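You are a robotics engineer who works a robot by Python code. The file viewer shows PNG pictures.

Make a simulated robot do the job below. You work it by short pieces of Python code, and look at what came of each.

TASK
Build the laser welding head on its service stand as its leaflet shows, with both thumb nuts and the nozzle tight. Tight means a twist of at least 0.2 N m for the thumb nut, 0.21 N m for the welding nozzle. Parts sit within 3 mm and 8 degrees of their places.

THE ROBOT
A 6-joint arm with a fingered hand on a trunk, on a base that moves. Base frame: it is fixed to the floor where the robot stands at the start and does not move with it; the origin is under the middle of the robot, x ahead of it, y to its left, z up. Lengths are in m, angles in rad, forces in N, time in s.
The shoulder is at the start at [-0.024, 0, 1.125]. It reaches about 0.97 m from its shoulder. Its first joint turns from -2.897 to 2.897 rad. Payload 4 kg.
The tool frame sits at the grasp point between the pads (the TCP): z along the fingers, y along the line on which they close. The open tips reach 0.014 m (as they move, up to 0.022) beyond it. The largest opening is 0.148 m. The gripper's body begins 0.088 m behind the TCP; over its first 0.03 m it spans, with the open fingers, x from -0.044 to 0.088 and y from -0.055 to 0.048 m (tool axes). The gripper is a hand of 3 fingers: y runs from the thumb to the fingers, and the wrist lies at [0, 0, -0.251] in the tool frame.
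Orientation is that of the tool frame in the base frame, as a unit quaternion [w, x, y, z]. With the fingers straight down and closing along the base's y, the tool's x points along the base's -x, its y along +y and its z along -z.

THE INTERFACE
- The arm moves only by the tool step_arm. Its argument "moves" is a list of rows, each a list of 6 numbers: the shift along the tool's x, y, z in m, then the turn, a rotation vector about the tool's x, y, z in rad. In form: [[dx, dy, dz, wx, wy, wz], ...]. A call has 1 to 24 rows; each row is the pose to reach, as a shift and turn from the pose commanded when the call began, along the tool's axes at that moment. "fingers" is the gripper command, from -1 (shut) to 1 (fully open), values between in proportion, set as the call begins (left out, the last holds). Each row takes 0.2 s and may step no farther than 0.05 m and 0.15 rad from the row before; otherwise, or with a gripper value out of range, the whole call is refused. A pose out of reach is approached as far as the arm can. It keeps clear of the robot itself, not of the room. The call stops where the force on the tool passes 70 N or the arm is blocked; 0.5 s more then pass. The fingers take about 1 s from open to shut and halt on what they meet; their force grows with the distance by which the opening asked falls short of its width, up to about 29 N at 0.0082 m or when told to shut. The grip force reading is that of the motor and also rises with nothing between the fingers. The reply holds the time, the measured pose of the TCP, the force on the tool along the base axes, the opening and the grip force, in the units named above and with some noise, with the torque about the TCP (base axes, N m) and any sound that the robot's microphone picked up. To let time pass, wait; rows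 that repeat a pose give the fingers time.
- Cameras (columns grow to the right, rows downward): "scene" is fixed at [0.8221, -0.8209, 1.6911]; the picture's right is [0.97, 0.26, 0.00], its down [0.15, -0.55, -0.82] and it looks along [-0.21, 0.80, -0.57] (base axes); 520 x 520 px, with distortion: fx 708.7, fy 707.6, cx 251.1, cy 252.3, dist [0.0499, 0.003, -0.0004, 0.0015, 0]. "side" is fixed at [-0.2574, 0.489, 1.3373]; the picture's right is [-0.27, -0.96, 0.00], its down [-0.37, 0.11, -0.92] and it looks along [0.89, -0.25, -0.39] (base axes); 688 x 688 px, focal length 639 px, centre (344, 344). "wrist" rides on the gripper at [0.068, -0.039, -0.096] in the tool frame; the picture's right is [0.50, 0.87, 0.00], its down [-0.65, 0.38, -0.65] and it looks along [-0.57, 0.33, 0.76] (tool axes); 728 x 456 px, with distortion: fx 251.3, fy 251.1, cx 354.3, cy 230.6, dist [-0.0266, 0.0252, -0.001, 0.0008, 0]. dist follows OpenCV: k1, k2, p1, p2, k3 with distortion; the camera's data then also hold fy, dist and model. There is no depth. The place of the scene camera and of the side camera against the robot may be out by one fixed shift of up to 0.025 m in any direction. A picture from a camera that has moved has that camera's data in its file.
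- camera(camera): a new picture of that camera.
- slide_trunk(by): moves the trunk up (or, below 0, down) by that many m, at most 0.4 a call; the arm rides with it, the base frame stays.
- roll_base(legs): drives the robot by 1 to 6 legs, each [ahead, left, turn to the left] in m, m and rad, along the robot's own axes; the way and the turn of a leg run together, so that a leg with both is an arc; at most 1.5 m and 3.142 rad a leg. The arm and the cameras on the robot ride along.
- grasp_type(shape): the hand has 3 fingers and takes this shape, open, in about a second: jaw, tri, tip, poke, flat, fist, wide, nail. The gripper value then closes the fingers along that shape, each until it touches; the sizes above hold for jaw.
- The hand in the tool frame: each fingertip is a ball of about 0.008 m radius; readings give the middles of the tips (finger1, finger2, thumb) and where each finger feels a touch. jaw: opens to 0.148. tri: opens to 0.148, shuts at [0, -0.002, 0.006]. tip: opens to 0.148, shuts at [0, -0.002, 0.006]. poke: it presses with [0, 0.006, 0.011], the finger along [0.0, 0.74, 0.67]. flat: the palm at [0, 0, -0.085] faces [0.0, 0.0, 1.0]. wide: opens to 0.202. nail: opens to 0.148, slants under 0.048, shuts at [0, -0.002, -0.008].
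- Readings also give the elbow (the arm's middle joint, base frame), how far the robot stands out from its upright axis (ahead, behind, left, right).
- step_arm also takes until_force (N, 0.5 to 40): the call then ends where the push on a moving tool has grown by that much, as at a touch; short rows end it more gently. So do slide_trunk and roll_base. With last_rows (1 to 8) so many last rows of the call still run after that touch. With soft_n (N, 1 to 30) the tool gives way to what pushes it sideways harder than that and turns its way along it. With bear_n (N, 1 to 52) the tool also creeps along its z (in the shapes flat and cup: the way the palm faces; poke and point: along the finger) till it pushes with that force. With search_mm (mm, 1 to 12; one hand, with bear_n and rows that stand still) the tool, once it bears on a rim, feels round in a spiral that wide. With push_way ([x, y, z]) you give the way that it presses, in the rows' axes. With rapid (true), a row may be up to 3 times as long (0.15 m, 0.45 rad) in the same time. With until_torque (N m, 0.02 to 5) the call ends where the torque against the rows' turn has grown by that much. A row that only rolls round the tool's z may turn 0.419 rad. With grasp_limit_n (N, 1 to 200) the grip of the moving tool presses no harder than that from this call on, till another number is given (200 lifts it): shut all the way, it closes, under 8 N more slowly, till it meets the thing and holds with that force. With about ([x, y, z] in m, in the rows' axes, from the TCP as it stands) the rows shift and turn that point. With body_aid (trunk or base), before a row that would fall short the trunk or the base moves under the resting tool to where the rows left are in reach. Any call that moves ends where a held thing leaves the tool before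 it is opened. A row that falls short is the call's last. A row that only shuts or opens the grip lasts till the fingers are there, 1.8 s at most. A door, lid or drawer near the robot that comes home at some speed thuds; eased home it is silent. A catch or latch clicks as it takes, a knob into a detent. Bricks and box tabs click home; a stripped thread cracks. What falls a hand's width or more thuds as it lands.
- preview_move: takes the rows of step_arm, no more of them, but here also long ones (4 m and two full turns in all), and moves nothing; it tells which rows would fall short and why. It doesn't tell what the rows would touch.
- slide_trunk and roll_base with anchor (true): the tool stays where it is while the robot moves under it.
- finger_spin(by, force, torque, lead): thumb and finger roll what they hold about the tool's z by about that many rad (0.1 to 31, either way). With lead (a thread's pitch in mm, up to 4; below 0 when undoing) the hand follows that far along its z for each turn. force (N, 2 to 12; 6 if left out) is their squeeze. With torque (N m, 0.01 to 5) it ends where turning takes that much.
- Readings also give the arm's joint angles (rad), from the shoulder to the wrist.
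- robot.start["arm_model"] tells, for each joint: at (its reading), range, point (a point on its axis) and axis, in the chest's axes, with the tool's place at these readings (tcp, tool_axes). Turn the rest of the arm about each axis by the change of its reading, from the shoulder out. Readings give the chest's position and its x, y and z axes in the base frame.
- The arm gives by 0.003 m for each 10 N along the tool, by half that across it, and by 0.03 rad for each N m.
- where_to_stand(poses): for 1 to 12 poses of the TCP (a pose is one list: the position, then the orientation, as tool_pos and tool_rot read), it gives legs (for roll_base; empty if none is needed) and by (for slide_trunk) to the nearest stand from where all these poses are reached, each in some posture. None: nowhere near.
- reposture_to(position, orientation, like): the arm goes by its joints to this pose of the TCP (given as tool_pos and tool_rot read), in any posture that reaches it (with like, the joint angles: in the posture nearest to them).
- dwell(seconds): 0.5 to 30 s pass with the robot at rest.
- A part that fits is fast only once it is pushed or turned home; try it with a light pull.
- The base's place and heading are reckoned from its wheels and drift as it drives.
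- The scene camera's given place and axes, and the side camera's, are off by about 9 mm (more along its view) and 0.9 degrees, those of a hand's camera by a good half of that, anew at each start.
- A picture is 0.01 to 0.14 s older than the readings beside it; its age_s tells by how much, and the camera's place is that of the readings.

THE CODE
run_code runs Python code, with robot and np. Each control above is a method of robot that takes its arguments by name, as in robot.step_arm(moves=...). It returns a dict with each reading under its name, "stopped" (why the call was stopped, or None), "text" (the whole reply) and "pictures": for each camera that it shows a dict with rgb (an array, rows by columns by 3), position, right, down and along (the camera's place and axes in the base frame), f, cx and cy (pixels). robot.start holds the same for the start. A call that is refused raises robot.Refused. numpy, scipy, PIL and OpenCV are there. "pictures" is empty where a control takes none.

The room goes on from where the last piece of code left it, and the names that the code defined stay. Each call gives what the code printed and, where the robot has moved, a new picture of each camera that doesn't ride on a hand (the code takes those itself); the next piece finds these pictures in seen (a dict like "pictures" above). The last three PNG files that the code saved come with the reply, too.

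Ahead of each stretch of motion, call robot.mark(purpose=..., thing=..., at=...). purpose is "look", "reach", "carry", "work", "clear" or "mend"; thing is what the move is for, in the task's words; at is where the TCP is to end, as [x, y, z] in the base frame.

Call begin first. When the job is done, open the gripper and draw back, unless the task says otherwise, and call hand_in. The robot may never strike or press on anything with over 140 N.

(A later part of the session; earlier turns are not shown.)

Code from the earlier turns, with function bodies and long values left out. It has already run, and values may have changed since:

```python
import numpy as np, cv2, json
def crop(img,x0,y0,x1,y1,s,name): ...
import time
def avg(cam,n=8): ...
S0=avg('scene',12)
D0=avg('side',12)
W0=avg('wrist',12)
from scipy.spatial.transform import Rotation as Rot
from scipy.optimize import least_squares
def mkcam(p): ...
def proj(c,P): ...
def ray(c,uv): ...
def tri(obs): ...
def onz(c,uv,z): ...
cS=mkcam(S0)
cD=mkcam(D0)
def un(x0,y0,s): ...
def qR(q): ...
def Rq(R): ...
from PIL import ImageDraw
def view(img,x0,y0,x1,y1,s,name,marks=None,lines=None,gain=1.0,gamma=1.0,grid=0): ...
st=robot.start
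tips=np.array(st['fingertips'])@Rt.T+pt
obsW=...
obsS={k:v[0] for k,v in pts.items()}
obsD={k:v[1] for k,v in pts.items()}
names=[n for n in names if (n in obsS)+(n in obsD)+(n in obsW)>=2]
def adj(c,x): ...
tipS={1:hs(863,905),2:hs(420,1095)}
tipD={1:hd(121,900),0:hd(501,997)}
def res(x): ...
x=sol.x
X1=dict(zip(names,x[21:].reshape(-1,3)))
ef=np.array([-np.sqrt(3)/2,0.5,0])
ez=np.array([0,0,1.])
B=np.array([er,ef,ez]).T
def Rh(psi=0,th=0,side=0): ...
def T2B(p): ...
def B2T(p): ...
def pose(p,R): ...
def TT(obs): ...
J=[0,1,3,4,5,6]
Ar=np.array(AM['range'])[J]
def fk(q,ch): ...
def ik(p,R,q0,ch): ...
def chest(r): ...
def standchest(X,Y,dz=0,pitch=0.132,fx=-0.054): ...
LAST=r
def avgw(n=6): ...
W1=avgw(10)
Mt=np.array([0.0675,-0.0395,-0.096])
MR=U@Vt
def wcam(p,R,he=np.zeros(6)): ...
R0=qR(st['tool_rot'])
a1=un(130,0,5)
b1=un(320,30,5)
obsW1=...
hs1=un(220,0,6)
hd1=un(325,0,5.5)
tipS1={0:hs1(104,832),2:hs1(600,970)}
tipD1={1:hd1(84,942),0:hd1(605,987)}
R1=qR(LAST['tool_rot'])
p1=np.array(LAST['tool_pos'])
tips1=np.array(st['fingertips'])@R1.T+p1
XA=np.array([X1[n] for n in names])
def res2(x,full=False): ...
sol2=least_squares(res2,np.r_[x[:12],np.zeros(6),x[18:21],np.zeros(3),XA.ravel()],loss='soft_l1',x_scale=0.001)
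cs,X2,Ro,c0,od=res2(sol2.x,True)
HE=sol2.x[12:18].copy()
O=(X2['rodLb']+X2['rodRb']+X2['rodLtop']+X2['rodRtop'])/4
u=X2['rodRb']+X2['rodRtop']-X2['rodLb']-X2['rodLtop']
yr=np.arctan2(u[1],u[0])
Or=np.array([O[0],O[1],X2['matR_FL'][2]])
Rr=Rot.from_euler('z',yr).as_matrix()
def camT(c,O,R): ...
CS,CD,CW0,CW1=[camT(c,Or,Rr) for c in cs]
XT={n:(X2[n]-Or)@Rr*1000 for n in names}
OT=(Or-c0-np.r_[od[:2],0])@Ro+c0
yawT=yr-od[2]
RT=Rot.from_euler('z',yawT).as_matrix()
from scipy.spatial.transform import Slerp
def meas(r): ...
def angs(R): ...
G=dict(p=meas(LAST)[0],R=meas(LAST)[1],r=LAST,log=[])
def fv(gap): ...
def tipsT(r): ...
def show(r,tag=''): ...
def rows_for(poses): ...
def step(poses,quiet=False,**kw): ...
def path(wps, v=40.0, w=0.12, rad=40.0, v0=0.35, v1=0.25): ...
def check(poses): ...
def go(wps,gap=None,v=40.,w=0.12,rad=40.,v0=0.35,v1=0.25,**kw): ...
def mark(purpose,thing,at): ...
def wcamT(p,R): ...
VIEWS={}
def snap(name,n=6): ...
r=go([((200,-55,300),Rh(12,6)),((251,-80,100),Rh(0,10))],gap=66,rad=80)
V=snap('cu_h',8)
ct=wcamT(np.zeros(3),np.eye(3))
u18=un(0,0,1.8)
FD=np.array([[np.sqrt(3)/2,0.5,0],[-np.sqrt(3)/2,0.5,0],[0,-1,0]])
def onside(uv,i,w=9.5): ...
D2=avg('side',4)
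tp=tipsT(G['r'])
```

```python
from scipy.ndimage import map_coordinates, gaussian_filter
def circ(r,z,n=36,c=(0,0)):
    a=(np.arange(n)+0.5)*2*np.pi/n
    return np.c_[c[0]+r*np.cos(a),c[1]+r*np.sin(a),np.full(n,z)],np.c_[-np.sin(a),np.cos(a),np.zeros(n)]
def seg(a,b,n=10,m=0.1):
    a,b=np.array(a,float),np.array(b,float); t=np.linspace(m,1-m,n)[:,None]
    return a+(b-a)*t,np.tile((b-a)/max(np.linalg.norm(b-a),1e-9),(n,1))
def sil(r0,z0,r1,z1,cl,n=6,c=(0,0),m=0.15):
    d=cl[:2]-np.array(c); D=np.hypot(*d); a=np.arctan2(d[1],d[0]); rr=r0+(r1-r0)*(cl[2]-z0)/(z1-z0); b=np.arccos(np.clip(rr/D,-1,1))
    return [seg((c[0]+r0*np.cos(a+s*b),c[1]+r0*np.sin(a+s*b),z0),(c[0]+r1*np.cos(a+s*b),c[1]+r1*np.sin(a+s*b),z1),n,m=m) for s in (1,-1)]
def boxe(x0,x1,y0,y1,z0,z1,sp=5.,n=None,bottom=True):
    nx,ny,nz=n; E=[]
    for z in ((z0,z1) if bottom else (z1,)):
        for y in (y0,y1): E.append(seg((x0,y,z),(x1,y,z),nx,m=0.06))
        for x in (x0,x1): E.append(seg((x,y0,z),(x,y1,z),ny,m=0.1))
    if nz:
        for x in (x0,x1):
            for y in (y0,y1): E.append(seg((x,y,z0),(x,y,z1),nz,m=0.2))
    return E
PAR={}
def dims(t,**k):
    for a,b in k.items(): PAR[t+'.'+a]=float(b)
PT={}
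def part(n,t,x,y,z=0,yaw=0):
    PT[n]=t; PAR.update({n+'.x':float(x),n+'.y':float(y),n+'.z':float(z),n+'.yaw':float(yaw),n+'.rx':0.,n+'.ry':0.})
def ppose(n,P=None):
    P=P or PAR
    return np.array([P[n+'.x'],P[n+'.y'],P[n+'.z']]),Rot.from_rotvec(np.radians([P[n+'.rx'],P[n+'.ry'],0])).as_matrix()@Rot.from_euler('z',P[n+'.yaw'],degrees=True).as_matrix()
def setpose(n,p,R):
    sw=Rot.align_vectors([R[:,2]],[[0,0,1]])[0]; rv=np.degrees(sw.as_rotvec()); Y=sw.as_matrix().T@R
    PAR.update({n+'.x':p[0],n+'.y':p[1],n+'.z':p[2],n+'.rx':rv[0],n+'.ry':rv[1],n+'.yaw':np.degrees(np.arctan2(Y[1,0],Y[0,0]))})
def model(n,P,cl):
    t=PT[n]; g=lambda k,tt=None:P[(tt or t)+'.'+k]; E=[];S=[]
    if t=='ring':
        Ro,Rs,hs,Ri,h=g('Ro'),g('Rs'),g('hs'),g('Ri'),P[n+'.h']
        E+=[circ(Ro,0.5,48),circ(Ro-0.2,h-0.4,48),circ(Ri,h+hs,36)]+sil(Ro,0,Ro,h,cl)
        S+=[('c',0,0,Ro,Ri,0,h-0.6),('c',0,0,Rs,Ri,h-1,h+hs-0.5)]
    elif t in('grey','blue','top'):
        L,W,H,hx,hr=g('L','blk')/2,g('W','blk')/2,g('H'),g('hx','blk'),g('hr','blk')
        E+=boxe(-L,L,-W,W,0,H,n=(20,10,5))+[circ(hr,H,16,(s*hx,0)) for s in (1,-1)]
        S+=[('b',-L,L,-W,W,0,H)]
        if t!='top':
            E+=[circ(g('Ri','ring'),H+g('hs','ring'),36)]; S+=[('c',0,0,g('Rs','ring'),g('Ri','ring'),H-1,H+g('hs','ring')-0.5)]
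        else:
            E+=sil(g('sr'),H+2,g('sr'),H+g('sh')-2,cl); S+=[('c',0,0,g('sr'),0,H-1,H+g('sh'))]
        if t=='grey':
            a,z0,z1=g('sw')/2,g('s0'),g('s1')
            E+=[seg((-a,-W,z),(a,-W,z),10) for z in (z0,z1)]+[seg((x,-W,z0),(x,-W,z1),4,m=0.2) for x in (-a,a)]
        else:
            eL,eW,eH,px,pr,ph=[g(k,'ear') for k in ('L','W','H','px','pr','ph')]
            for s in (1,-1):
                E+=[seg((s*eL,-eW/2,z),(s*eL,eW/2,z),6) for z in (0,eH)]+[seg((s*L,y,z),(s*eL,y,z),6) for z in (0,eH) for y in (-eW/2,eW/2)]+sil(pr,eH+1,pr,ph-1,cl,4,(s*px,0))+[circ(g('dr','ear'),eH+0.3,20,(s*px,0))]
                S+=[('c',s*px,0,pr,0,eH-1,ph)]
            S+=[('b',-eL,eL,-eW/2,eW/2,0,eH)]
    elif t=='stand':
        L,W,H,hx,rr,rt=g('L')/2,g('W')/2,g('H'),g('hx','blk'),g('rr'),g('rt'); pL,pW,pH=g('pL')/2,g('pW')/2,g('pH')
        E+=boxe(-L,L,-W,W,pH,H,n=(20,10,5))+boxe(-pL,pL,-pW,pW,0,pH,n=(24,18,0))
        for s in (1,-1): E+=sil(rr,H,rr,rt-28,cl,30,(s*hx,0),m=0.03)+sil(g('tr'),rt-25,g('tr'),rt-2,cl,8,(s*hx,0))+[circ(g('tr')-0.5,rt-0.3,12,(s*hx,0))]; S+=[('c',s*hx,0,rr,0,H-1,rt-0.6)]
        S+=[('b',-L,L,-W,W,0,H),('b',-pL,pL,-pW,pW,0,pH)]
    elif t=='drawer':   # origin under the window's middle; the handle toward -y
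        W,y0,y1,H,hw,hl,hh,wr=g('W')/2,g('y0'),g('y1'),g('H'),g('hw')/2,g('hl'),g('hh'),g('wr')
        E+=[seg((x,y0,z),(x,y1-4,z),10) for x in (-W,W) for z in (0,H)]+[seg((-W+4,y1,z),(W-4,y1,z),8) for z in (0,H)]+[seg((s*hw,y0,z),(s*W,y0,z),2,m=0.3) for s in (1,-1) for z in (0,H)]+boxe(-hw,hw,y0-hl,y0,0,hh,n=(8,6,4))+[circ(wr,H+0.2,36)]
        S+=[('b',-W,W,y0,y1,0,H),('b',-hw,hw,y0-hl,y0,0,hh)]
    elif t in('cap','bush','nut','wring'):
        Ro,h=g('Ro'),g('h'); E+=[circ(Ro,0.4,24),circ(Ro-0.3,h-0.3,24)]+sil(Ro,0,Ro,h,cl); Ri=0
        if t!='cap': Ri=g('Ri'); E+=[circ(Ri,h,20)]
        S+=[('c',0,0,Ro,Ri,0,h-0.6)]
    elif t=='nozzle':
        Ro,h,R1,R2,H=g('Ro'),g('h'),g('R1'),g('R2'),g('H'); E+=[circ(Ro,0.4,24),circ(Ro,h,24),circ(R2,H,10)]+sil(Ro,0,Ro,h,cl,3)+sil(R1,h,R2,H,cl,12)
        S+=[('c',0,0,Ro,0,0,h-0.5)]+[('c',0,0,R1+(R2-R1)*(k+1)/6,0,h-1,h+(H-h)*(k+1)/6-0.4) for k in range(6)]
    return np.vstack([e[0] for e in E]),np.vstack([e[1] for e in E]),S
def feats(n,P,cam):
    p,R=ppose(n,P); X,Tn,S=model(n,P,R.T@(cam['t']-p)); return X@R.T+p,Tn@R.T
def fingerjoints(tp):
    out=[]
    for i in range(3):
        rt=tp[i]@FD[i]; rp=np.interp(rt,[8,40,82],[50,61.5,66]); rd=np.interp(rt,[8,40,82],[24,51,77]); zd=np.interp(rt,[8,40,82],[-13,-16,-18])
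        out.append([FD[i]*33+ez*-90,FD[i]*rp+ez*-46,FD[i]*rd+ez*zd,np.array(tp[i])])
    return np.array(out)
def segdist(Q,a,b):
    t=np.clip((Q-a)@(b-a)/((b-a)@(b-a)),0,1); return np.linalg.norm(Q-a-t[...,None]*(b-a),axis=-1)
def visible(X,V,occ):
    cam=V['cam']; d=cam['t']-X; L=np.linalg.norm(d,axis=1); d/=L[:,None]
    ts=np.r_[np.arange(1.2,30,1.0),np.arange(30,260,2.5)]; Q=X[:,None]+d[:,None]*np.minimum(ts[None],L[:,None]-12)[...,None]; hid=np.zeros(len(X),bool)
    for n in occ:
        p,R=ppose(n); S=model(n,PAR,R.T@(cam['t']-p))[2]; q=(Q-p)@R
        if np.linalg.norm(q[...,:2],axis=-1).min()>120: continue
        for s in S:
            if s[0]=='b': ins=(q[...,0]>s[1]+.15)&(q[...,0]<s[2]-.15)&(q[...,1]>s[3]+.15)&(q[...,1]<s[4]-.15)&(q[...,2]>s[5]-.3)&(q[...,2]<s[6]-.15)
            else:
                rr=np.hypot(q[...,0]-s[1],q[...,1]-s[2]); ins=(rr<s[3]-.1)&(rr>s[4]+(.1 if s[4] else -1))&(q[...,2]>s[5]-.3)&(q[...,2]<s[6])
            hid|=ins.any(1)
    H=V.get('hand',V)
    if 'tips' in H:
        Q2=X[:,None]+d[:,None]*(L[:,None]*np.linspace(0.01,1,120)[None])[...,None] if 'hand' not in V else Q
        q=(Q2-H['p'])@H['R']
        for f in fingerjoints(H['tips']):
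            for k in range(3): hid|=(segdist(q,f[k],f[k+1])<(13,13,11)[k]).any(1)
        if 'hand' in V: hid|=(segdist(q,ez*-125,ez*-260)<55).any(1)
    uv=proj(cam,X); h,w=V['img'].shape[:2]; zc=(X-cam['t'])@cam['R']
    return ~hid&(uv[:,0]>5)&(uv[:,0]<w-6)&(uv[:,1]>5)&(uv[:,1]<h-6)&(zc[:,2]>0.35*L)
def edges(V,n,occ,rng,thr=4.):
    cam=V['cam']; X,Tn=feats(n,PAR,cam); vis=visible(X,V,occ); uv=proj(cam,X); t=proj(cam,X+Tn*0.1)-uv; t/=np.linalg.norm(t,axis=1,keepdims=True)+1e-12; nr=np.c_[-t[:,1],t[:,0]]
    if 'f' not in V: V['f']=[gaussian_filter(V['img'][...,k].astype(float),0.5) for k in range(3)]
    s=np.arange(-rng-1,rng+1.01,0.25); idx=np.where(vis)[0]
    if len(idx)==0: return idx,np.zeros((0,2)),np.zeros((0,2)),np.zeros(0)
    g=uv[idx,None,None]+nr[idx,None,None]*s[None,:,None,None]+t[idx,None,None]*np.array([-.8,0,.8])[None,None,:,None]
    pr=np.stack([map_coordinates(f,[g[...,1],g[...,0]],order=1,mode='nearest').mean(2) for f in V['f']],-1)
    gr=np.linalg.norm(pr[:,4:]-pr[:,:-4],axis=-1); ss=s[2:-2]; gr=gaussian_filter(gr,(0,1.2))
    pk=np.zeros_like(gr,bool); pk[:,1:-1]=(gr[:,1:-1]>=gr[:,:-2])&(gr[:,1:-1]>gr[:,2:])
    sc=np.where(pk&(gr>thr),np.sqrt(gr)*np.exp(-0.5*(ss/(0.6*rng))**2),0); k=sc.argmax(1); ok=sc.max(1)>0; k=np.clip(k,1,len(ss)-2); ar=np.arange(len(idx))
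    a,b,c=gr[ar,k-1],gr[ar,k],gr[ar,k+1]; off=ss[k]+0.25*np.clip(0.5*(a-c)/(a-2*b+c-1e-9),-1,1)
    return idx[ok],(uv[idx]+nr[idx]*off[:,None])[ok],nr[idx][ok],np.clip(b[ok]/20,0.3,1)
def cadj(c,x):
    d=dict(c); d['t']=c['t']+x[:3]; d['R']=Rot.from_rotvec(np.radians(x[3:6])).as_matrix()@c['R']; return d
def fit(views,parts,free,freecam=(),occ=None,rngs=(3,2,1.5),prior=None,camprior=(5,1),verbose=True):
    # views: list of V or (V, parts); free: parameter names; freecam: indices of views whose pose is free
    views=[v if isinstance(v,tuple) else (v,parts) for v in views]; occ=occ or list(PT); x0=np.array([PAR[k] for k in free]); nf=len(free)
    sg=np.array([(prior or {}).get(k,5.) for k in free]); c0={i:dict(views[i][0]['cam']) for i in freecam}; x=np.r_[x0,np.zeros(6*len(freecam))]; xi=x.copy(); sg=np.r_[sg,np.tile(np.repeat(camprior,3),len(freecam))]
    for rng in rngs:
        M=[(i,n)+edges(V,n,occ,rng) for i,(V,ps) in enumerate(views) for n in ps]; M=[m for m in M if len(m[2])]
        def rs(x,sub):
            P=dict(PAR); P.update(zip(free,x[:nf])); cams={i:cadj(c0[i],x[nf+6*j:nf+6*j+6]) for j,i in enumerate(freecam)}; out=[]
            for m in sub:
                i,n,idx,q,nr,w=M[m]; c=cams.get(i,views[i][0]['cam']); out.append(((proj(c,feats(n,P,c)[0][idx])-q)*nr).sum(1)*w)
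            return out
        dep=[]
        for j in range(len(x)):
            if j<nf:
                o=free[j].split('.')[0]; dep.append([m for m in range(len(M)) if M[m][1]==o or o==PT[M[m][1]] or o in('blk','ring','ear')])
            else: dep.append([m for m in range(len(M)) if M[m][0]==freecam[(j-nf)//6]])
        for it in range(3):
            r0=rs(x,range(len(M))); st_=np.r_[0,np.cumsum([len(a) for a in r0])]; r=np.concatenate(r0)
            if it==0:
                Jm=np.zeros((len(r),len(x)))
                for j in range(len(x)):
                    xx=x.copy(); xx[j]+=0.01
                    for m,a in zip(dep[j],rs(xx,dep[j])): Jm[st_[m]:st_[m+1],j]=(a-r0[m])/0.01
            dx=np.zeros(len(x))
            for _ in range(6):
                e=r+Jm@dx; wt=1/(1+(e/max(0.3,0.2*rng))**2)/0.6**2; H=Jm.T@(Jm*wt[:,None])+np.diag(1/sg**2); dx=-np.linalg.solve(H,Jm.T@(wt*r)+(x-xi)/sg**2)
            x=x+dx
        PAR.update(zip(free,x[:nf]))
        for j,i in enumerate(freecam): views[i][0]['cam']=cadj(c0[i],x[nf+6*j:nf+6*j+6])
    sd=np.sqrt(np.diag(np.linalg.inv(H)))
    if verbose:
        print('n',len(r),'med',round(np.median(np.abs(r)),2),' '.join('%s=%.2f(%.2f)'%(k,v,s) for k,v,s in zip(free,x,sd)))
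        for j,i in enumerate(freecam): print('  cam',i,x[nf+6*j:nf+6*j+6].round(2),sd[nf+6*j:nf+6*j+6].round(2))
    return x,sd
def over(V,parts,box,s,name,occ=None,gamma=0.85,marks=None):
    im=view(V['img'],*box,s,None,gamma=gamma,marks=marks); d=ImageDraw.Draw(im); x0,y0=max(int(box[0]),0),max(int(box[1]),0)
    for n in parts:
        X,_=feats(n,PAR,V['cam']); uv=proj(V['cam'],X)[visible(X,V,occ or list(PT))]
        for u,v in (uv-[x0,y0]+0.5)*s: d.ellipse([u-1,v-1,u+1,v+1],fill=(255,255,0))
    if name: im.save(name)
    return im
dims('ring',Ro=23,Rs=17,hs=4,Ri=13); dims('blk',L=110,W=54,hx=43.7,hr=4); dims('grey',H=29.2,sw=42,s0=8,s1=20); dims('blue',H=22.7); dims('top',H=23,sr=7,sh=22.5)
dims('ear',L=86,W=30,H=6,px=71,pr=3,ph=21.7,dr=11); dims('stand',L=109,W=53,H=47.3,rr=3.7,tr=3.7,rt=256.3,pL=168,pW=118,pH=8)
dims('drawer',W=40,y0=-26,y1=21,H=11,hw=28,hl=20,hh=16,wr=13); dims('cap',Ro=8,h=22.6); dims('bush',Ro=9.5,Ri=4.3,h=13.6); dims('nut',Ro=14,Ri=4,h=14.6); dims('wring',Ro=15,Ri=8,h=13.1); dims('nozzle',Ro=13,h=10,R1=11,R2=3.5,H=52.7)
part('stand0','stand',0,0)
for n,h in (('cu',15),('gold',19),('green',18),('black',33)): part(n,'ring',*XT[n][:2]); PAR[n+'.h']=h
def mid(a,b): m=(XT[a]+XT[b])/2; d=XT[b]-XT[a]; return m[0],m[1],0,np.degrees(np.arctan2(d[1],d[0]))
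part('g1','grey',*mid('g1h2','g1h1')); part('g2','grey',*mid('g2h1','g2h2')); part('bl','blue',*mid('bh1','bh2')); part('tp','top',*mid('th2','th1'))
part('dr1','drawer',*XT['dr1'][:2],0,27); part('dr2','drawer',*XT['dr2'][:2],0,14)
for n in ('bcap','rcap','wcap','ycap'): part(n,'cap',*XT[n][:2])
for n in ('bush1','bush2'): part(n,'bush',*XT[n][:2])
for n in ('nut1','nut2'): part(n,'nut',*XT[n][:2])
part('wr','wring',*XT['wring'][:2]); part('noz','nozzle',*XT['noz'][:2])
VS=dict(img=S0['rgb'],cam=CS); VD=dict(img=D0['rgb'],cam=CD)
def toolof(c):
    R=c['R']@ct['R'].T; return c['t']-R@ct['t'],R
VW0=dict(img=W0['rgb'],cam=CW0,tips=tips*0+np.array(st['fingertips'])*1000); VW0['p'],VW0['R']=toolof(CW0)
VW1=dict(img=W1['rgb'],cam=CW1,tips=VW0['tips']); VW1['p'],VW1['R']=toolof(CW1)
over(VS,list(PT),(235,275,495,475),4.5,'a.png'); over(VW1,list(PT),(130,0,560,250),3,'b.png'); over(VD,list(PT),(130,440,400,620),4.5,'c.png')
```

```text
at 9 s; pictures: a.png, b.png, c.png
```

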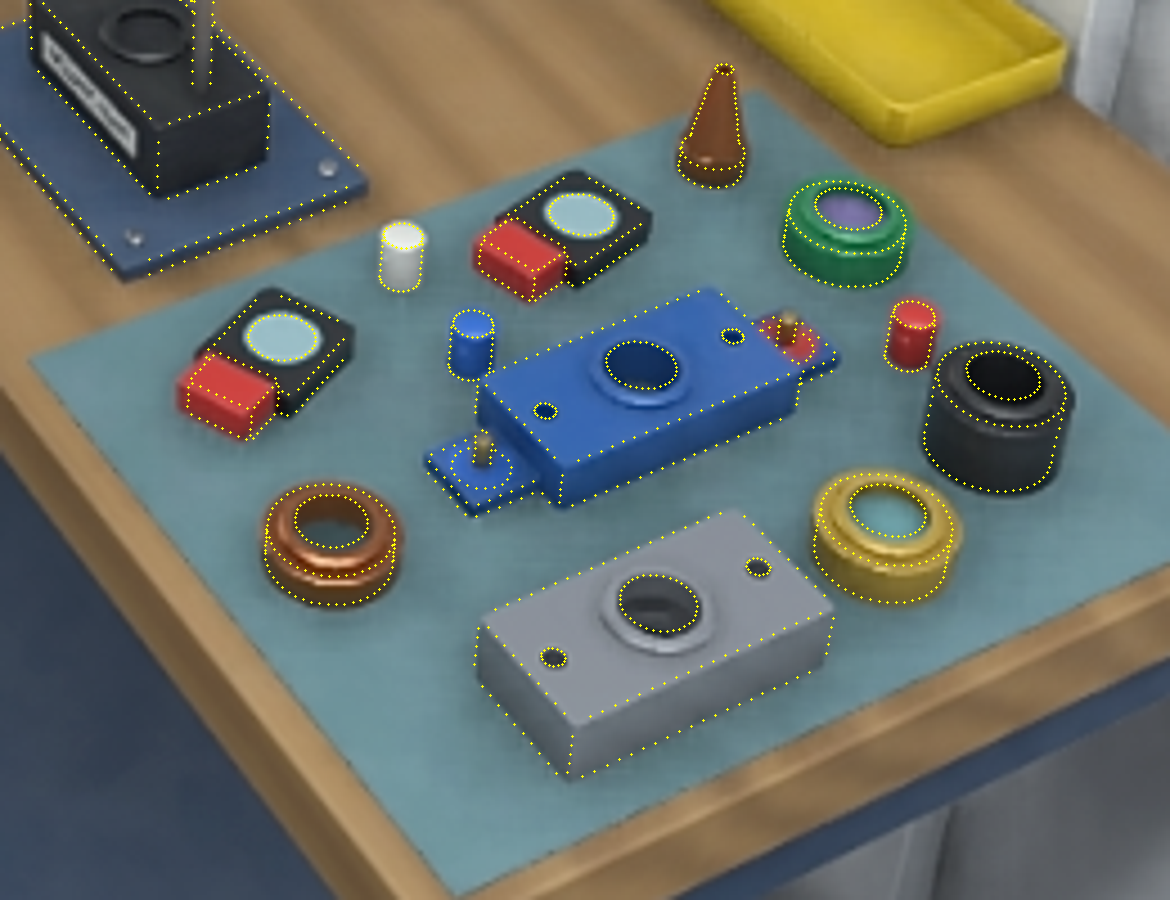

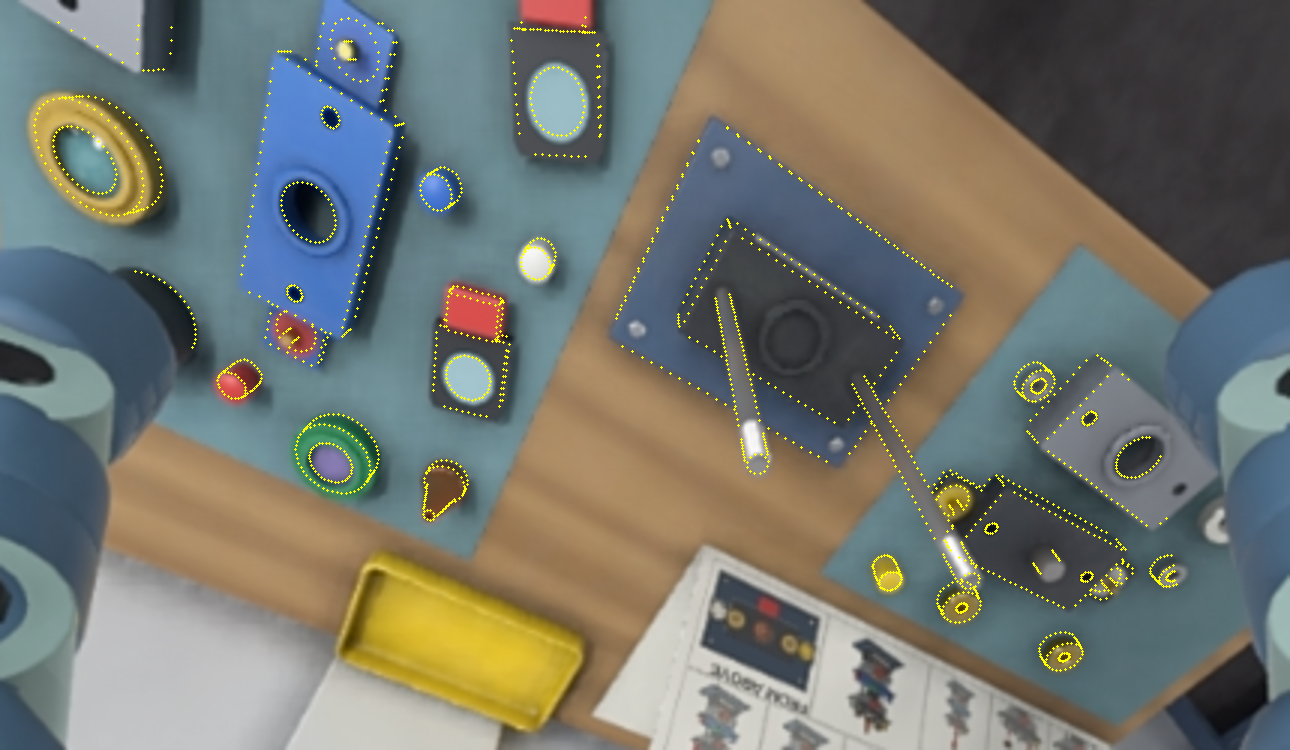

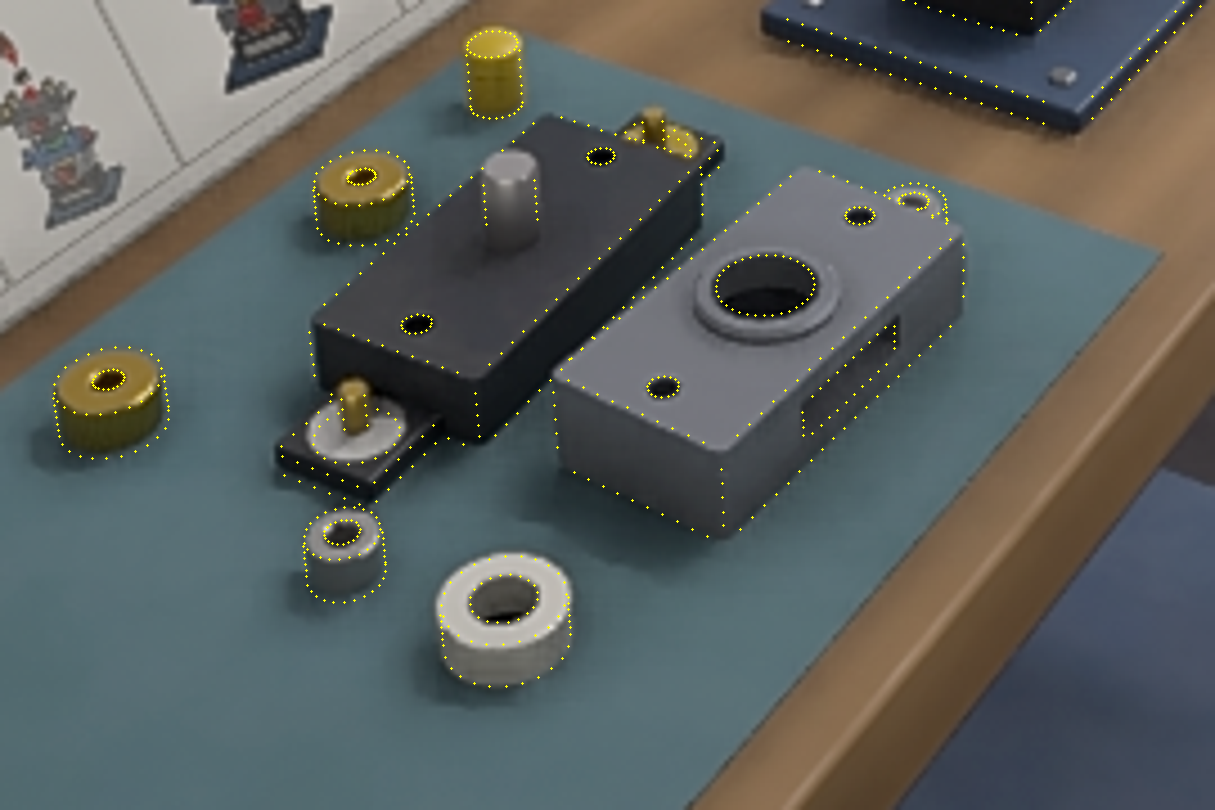

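```python
_model=model
def model(n,P,cl):
    if n+'.Ri' in P:
        P=dict(P); P['ring.Ri']=P[n+'.Ri']
    return _model(n,P,cl)
PAR.update({'green.Ri':11.,'gold.Ri':13.,'black.Ri':13.,'cu.Ri':13.,'ring.Ro':24.,'ring.hs':3.,'cu.h':16.,'gold.h':20.,'green.h':19.,'black.h':34.,'nut.Ro':13.,'bush.Ro':8.5,'bush.h':12.,'grey.s0':6.,'stand0.z':-1.,'stand.H':48.3,'stand.rt':257.3,'stand.pH':9.,'stand.pL':170.,'stand.pW':120.,'drawer.W':42.,'drawer.hw':30.,'drawer.y1':22.})
Vc=VIEWS['cu_h']; t0=time.time()
right=['cu','gold','green','black','g1','bl','dr1','dr2','bcap','wcap','noz','stand0']
fit([Vc],right,[],freecam=[0],rngs=(6,4,2.5))
allp=list(PT)
free=[k for k in PAR if k.split('.')[0] in ('ring','blk','grey','blue','top','ear','stand','drawer','cap','bush','nut','wring','nozzle') and k not in('ring.Rs','blk.hx')]+[n+'.'+a for n in allp if n!='stand0' for a in 'xy']+[n+'.yaw' for n in ('g1','g2','bl','tp','dr1','dr2')]+[n+a for n in ('cu','gold','green','black') for a in ('.h','.Ri')]+['stand0.z']
xx,sd=fit([VS,VD,VW0,VW1,(Vc,right)],allp,free,freecam=[0,1,2,3,4],rngs=(2,1.5,1.2),camprior=(3,0.3))
print(time.time()-t0)
over(Vc,right,(200,70,500,340),4,'a.png')
```

```text
n 1036 med 0.61 
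  cam 0 [-0.19  0.09  0.99  0.05  0.11  0.38] [0.17 0.12 0.23 0.04 0.03 0.02]
n 9782 med 0.15 ring.Ro=25.78(0.05) ring.hs=4.17(0.08) ring.Ri=14.36(0.07) blk.L=111.43(0.18) blk.W=55.85(0.11) blk.hr=3.93(0.06) grey.H=27.41(0.10) grey.sw=45.81(0.87) grey.s0=2.56(1.11) grey.s1=20.56(0.28) blue.H=21.39(0.12) top.H=21.36(0.14) top.sr=7.77(0.23) top.sh=22.50(5.00) ear.L=86.11(0.17) ear.W=31.22(0.22) ear.H=7.22(0.14) ear.px=71.46(0.15) ear.pr=3.71(0.11) ear.ph=21.70(5.00) ear.dr=12.47(0.11) stand.L=109.83(0.38) stand.W=55.09(0.21) stand.H=46.88(0.22) stand.rr=3.79(0.05) stand.tr=3.98(0.09) stand.rt=257.14(0.37) stand.pL=169.23(0.28) stand.pW=119.33(0.22) stand.pH=7.81(0.19) drawer.W=44.98(0.20) drawer.y0=-28.12(0.18) drawer.y1=22.78(0.20) drawer.H=10.24(0.13) drawer.hw=31.16(0.19) drawer.hl=20.87(0.18) drawer.hh=14.38(0.17) drawer.wr=14.78(0.08) cap.Ro=8.75(0.05) cap.h=21.71(0.13) bush.Ro=9.15(0.10) bush.Ri=3.86(0.13) bush.h=11.28(0.16) nut.Ro=13.12(0.09) nut.Ri=3.91(0.15) nut.h=13.02(0.16) wring.Ro=15.97(0.13) wring.Ri=8.22(0.17) wring.h=11.36(0.23) nozzle.Ro=14.51(0.14) nozzle.h=12.01(0.31) nozzle.R1=13.66(0.28) nozzle.R2=3.14(0.23) nozzle.H=53.12(0.37) cu.x=251.83(0.27) cu.y=-68.08(0.24) gold.x=345.52(0.37) gold.y=108.07(0.32) green.x=206.10(0.31) green.y=209.52(0.32) black.x=322.91(0.38) black.y=180.54(0.35) g1.x=349.46(0.35) g1.y=0.96(0.30) g2.x=-231.71(0.27) g2.y=-43.49(0.21) bl.x=245.03(0.26) bl.y=74.21(0.23) tp.x=-237.60(0.27) tp.y=37.11(0.22) dr1.x=152.44(0.19) dr1.y=-26.97(0.19) dr2.x=147.55(0.22) dr2.y=119.90(0.23) bcap.x=191.91(0.23) bcap.y=35.20(0.21) rcap.x=268.69(0.36) rcap.y=188.82(0.33) wcap.x=135.24(0.20) wcap.y=40.31(0.21) ycap.x=-161.69(0.26) ycap.y=105.69(0.25) bush1.x=-344.29(0.39) bush1.y=6.06(0.32) bush2.x=-156.15(0.25) bush2.y=-43.09(0.21) nut1.x=-332.62(0.38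) nut1.y=97.35(0.34) nut2.x=-228.26(0.30) nut2.y=101.47(0.28) wr.x=-341.82(0.40) wr.y=-41.92(0.33) noz.x=139.05(0.26) noz.y=194.58(0.29) g1.yaw=-90.05(0.14) g2.yaw=-2.68(0.14) bl.yaw=89.83(0.08) tp.yaw=-176.80(0.09) dr1.yaw=23.84(0.23) dr2.yaw=13.79(0.21) cu.h=13.31(0.16) cu.Ri=14.61(0.07) gold.h=17.15(0.14) gold.Ri=14.50(0.10) green.h=16.44(0.19) green.Ri=10.75(0.20) black.h=31.26(0.16) black.Ri=14.37(0.16) stand0.z=-0.85(0.19)
  cam 0 [ 0.15 -1.42  3.95  0.04 -0.18  0.03] [1.01 1.09 1.22 0.04 0.03 0.05]
  cam 1 [-0.34 -3.08 -0.05  0.06  0.01  0.16] [0.84 0.79 0.8  0.03 0.02 0.05]
  cam 2 [-0.67 -0.56 -1.99  0.02 -0.1  -0.02] [0.51 0.57 0.68 0.06 0.03 0.05]
  cam 3 [-0.13  0.29 -0.96 -0.   -0.07  0.07] [0.28 0.31 0.5  0.04 0.03 0.05]
  cam 4 [-0.99 -0.6  -0.88  0.12 -0.06 -0.17] [0.36 0.29 0.31 0.05 0.04 0.06]
40.90158748626709
at 9 s; pictures: a.png
```

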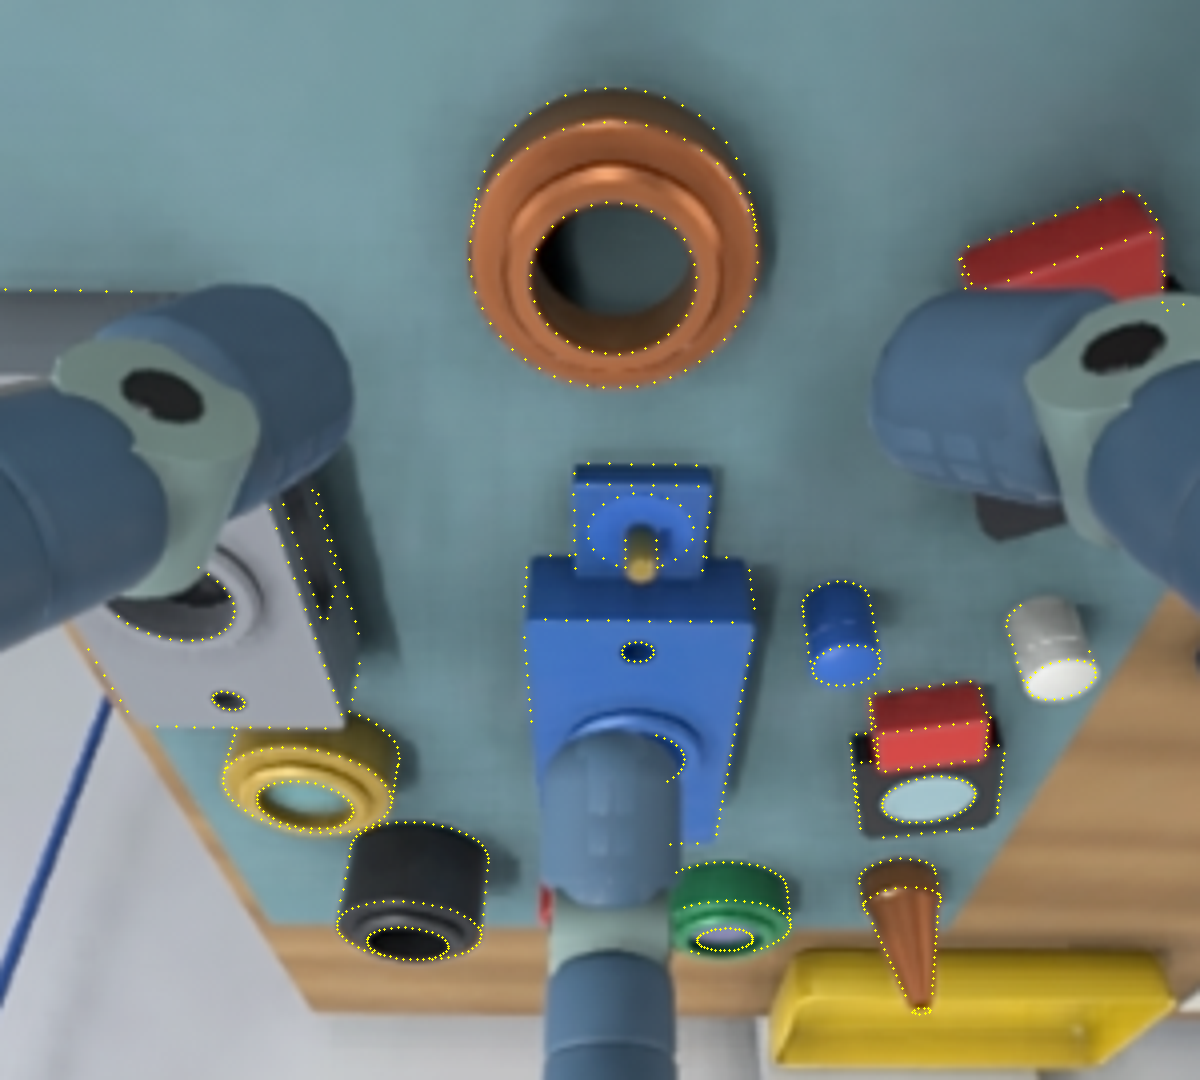

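```python
def sync(V,rot=0.5):
    p,R=toolof(V['cam']); V['pv'],V['Rv']=p,R
    print('vision',p.round(2),angs(R),'minus meas',(p-V['p']).round(2),'minus cmd',(p-V['pc']).round(2))
    G['p']=p; G['R']=Rot.from_matrix(np.array([R,V['R'],V['Rg'],V['Rc']])).mean([rot,(1-rot)/3,(1-rot)/3,(1-rot)/3]).as_matrix()
def P3(n,z=0): return np.array([PAR[n+'.x'],PAR[n+'.y'],PAR[n+'.z']+z])
def line(p,R=None,d=1.0,hold=0):
    R=G['R'] if R is None else R; p=np.asarray(p,float); n=max(1,int(np.ceil(np.linalg.norm(p-G['p'])/d-1e-6))); sl=Slerp([0,1],Rot.from_matrix([G['R'],R]))
    return [(G['p']+(p-G['p'])*(k+1)/n,sl([(k+1)/n])[0].as_matrix()) for k in range(n)]+[(p,R)]*hold
sync(Vc)
R=Rh(0,8); tgt=P3('cu',10.9)-R@ez*6; print(tgt)
r=go([(tgt+[0,-2,30],R),(tgt+[0,0,5],R)],gap=66,v=25)
V=snap('cu_p',6); fit([V],['cu','bl','dr1','stand0','bcap','wcap','dr2'],[],freecam=[0],rngs=(5,3,1.5)); sync(V)
print(tipsT(r).round(1))
over(V,['cu','bl','dr1','stand0','bcap','wcap','dr2'],(180,60,560,340),3,'a.png',marks=list(proj(ct,V['tips'])))
```

```text
vision [252.03 -79.99 100.09] [0.19 9.87 0.25] minus meas [-1.56 -0.27  0.36] minus cmd [1.03 0.01 0.09]
[251.8301 -68.9107  16.8416]
 t 10.2 p [253.  -67.4  21.5] ang [-0.02  8.35 -0.01] cmd [251.8 -68.9  21.8] F [ 0.  -0.4 -0.1] M [-0.02  0.01  0.01] gap 65.8 ff 0.1 stop None {"joints allow a turn about the tool's z of": [4.887, -1.047]}
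cu_p meas [253.  -67.4  21.5] [-0.02  8.35 -0.01] from cam [251.6 -67.2  20.9] [ 0.07  8.43 -0.13] cmd [251.8 -68.9  21.8] [-0.  8. -0.]
n 390 med 0.24 
  cam 0 [-2.42 -0.    0.22  0.18 -0.24  0.29] [0.14 0.11 0.2  0.05 0.05 0.03]
vision [250.52 -67.17  22.01] [0.28 8.53 0.23] minus meas [-2.5   0.25  0.48] minus cmd [-1.31  1.74  0.17]
[[218.6 -86.8  13. ]
 [254.  -27.4  21.5]
 [287.5 -87.5  11.7]]
at 10 s; pictures: scene, side, a.png
```

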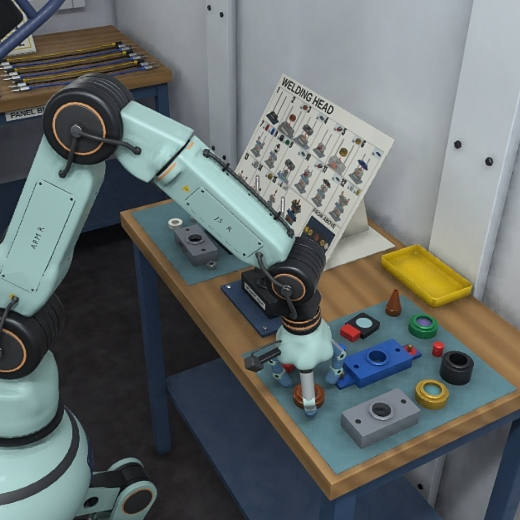

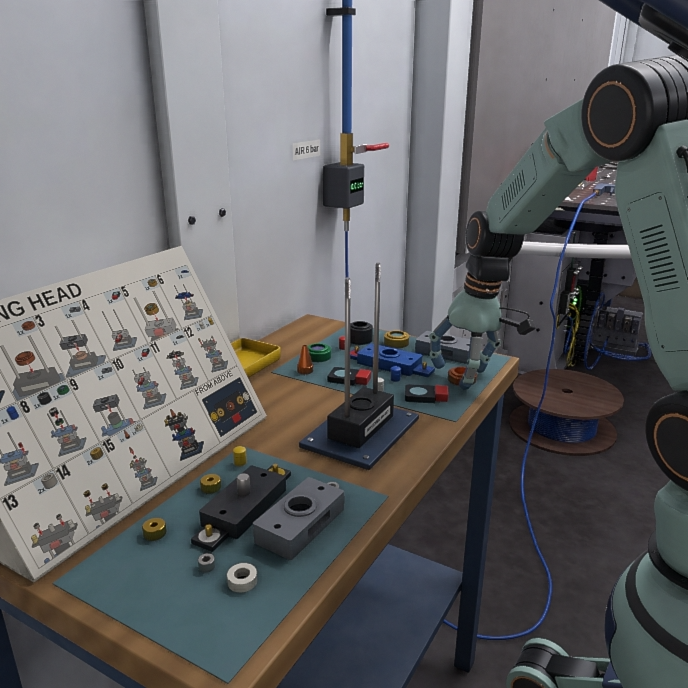

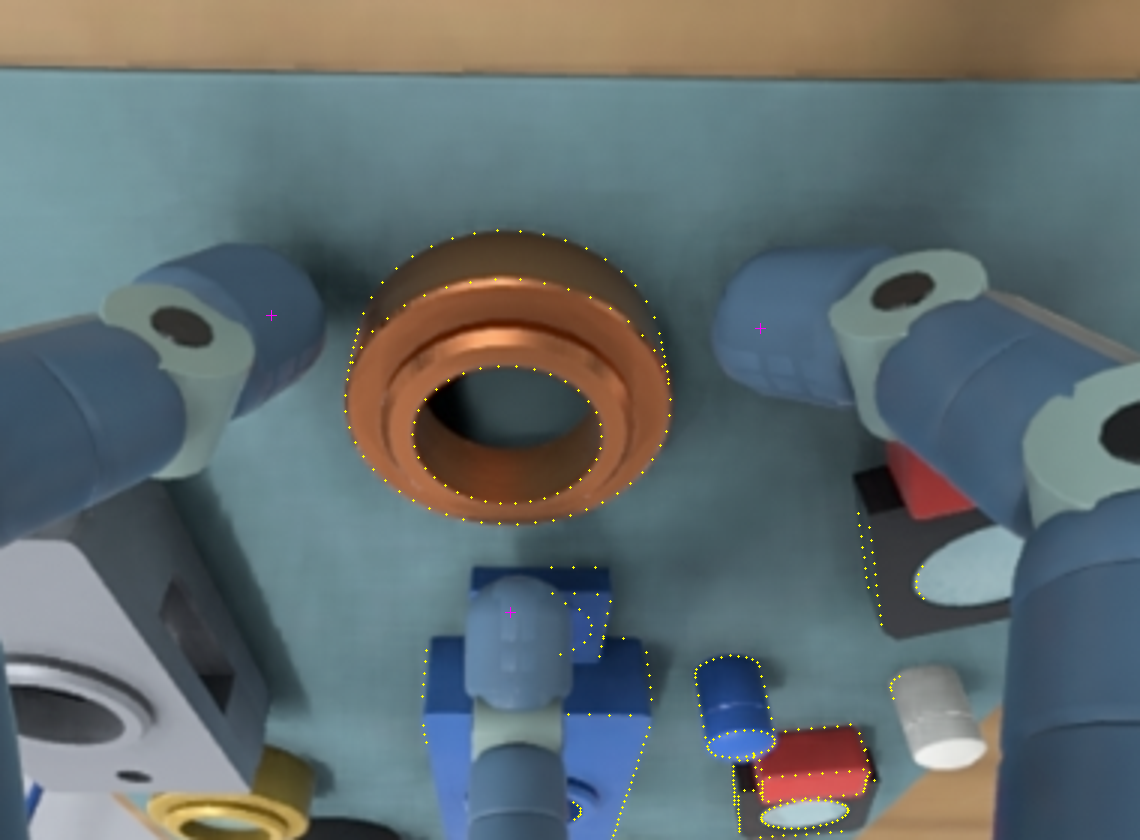

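```python
R=Rh(0,8); tgt=P3('cu',10.9)-R@ez*6
r=step(line(tgt,R,1.0),until_force=3)
print(tipsT(r).round(1))
```

```text
t 11.7 p [253.  -71.3  17.1] ang [-0.59  7.92 -0.23] cmd [251.8 -68.9  16.8] F [1.1 0.5 0. ] M [-0.01  0.01 -0.02] gap 65.8 ff 0.1 stop None {"joints allow a turn about the tool's z of": [4.887, -1.047]}
[[218.3 -90.4   8.9]
 [254.3 -31.3  16.8]
 [287.2 -91.8   7.3]]
at 12 s; pictures: scene, side
```

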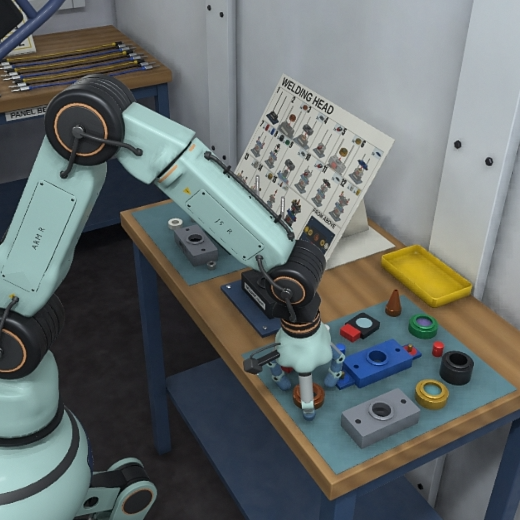

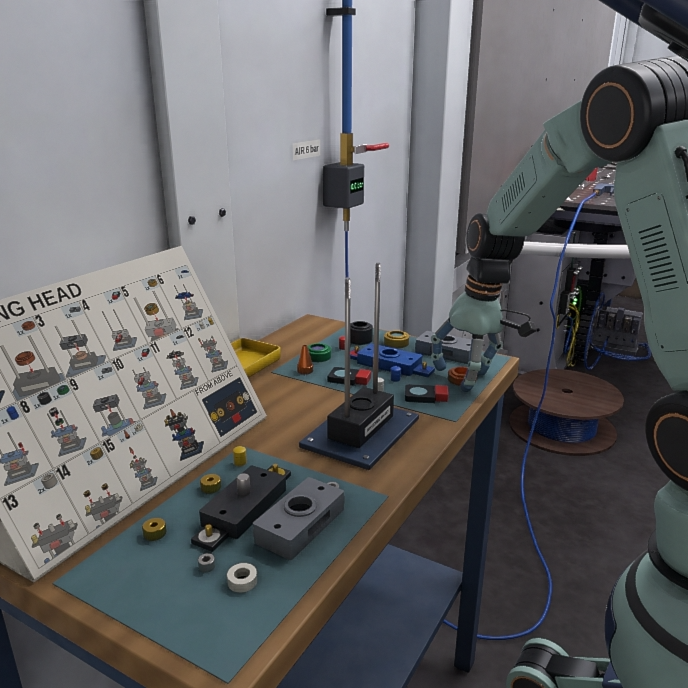

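```python
V=snap('cu_q',6); fit([V],['cu','bl','dr1','stand0','bcap','wcap','dr2'],[],freecam=[0],rngs=(5,3,1.5)); p,R=toolof(V['cam']); print(p,angs(R))
for l in G['log']: print(l[2]['joint angles'],B2T(fk(np.array(l[2]['joint angles'])[J],chest(l[2]))[0]).round(1),meas(l[2])[0].round(1),l[2]['chest position'],l[2]['robot x, y, heading'])
```

```text
cu_q meas [253.  -71.3  17.1] [-0.59  7.92 -0.23] from cam [253.6 -71.2  17.2] [-0.5   7.96 -0.27] cmd [251.8 -68.9  16.8] [-0.  8.  0.]
n 389 med 0.25 
  cam 0 [-1.46  1.16  0.46  0.19 -0.2   0.37] [0.14 0.11 0.2  0.05 0.06 0.03]
[251.2957 -69.8883  17.8595] [-0.21  8.11 -0.03]
[0.67, -0.007, 0.0, 1.948, 0.3, 0.915, -1.895] [253.7 -81.8  99.4] [253.6 -79.7  99.7] [0.2216, -0.1195, 0.9602] [0.2701, -0.0781, 0.743]
[0.613, 0.131, 0.0, 2.005, 0.314, 0.733, -1.895] [252.2 -68.8  20.7] [253.  -67.4  21.5] [0.2217, -0.1195, 0.9602] [0.2701, -0.0781, 0.743]
[0.616, 0.138, 0.0, 2.009, 0.312, 0.731, -1.892] [252.8 -71.8  16.5] [253.  -71.3  17.1] [0.2216, -0.1195, 0.9602] [0.2701, -0.0781, 0.743]
at 12 s; pictures: none, as the robot has not moved
```

```python
G['p']=p.copy()
r=step(line(tgt+[0,0,0.2],Rh(0,8),0.5,hold=3),fingers=fv(38),grasp_limit_n=12); print(r['text'])
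V=snap('cu_g',6); fit([V],['bl','dr1','stand0','bcap','wcap','dr2'],[],freecam=[0],rngs=(4,2.5,1.5)); sync(V)
fit([V],['cu'],['cu.x','cu.y','cu.z','cu.rx','cu.ry'],rngs=(4,2.5,1.5))
print('ring in tool',G['R'].T@(P3('cu',10.9)-G['p']))
over(V,['cu'],(240,100,470,300),4,'a.png',marks=list(proj(ct,V['tips'])))
```

```text
t 13.6 p [254.8 -70.9  18.7] ang [-0.48  8.42 -0.13] cmd [251.8 -68.9  17. ] F [ 0.1 -1.1  6. ] M [ 0.22 -0.    0.  ] gap 46.6 ff 11.7 stop None {'mean force': [-1.57, -1.21, 7.16], 'touch': [[0.0199, 0.0115, 0.0062], [-0.0215, 0.0147, 0.0117], [0.0, -0.0245, 0.0057]], "joints allow a turn about the tool's z of": [4.887, -1.047]}
t: 13.6
tool_pos: [0.6931, 0.0, 0.8423]
tool_rot: [0.058, -0.12, 0.99, 0.045]
force: [-0.7, -0.8, 6.0]
mean force: [-1.57, -1.21, 7.16]
moment: [0.15, -0.16, 0.0]
finger_gap: 0.0466
finger_force: 11.7
shape: jaw
fingertips: [[0.0249, 0.0149, 0.0049], [-0.0231, 0.0137, 0.0031], [0.0006, -0.0299, 0.0046]]
touch: [[0.0199, 0.0115, 0.0062], [-0.0215, 0.0147, 0.0117], [0.0, -0.0245, 0.0057]]
joint angles: [0.618, 0.134, 0.0, 2.009, 0.319, 0.726, -1.897]
elbow: [0.3902, -0.0361, 1.2964]
joints allow a turn about the tool's z of: [4.887, -1.047]
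trunk travel left (down, up): [-0.105, 0.212]
robot x, y, heading: [0.2701, -0.0781, 0.743]
stands out: [0.428, 0.318, 0.341, 0.297]
chest position: [0.2212, -0.1196, 0.9602]
chest axes: [[0.7192, 0.6613, -0.2133], [-0.6769, 0.7361, -0.0002], [0.1569, 0.1445, 0.977]]
cu_g meas [254.8 -70.9  18.7] [-0.48  8.42 -0.13] from cam [253.4 -70.2  17.7] [-0.51  8.4  -0.26] cmd [251.8 -68.9  17. ] [-0.  8. -0.]
n 217 med 0.27 
  cam 0 [-3.89  2.34 -0.27  0.19 -0.31  0.1 ] [0.41 0.42 0.44 0.09 0.07 0.11]
vision [251.15 -68.33  18.73] [-0.35  8.61  0.18] minus meas [-3.6   2.61  0.01] minus cmd [-0.68  0.58  1.69]
n 59 med 0.45 cu.x=251.23(0.11) cu.y=-67.46(0.47) cu.z=1.29(0.34) cu.rx=2.38(0.66) cu.ry=1.32(0.66)
ring in tool [ 0.0538 -0.1148  6.5969]
at 14 s; pictures: scene, side, a.png
```

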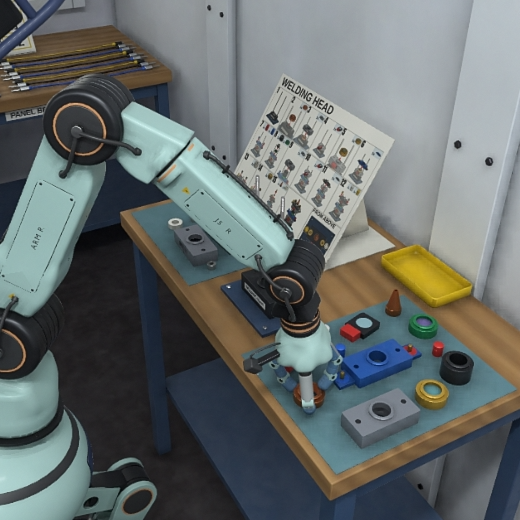

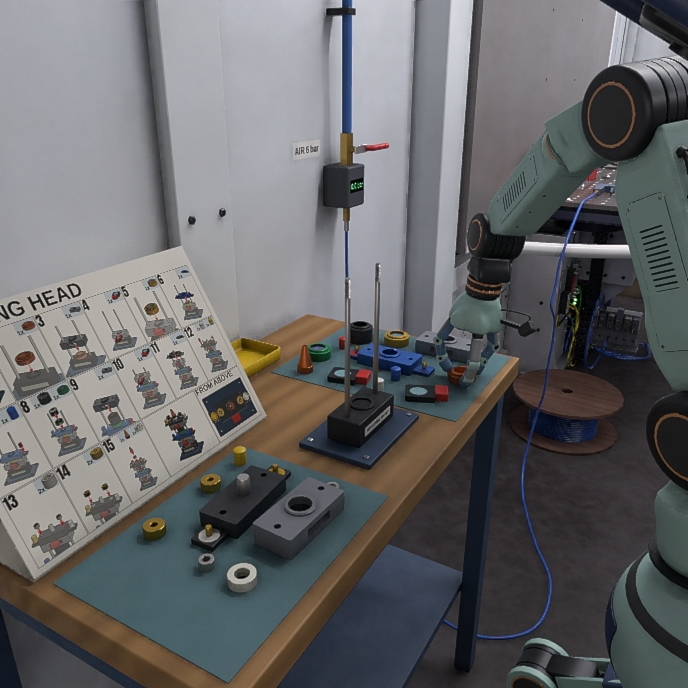

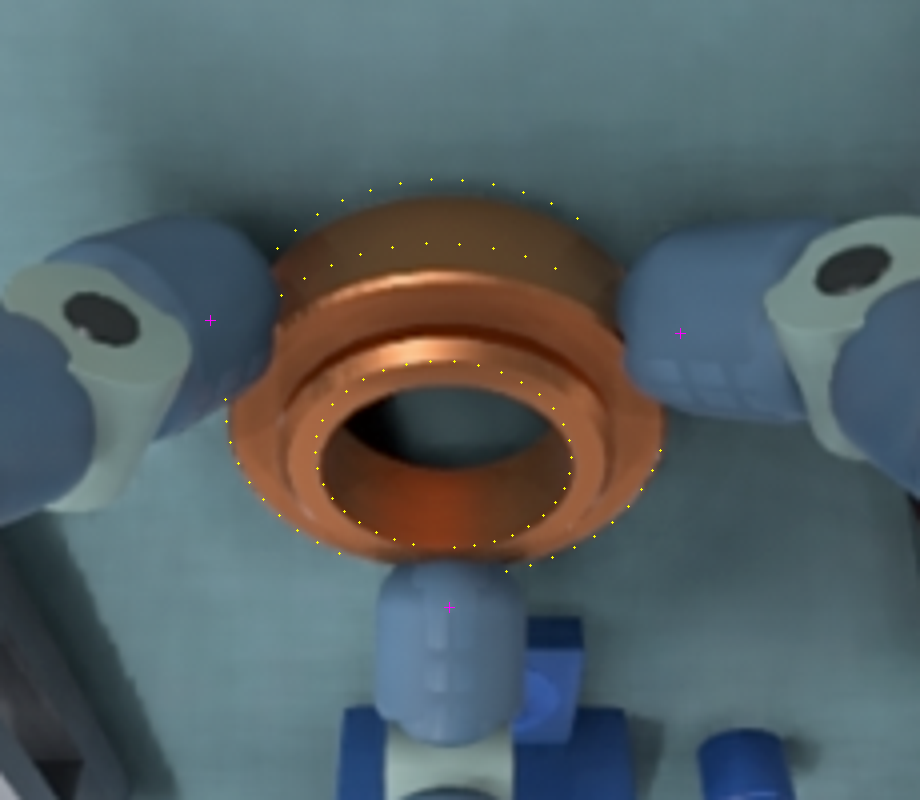

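```python
PAR.update({'cu.rx':-7.,'cu.ry':0.,'cu.z':3.,'cu.y':-68.})
fit([V],['cu'],['cu.x','cu.y','cu.z','cu.rx','cu.ry'],rngs=(5,3,2,1.5))
pc_,Rc_=ppose('cu'); print('ring in hand axes',B.T@G['R'].T@(pc_-G['p']), 'axis',B.T@G['R'].T@Rc_[:,2])
tp=V['tips']@G['R'].T+G['p']; q=(tp-pc_)@Rc_; print('tips in ring',np.c_[np.hypot(q[:,0],q[:,1]),q[:,2]].round(1))
tp=np.array(r['touch'])*1000@G['R'].T+G['p']; q=(tp-pc_)@Rc_; print('touch in ring',np.c_[np.hypot(q[:,0],q[:,1]),q[:,2]].round(1))
over(V,['cu'],(240,100,470,300),4,'a.png',marks=list(proj(ct,V['tips'])))
D2=avg('side',4); over(dict(img=D2['rgb'],cam=VD['cam']),['cu'],(425,325,505,400),10,'b.png')
```

```text
n 77 med 0.06 cu.x=251.26(0.08) cu.y=-67.02(0.30) cu.z=1.30(0.24) cu.rx=-2.98(0.31) cu.ry=-0.12(0.29)
ring in hand axes [ 0.0911 -1.2648 17.4361] axis [-0.002   0.1981 -0.9802]
tips in ring [[29.6  9.8]
 [24.7 19.6]
 [30.4  9.7]]
touch in ring [[23.4  9. ]
 [25.6 11. ]
 [24.9  9.3]]
at 14 s; pictures: a.png, b.png
```

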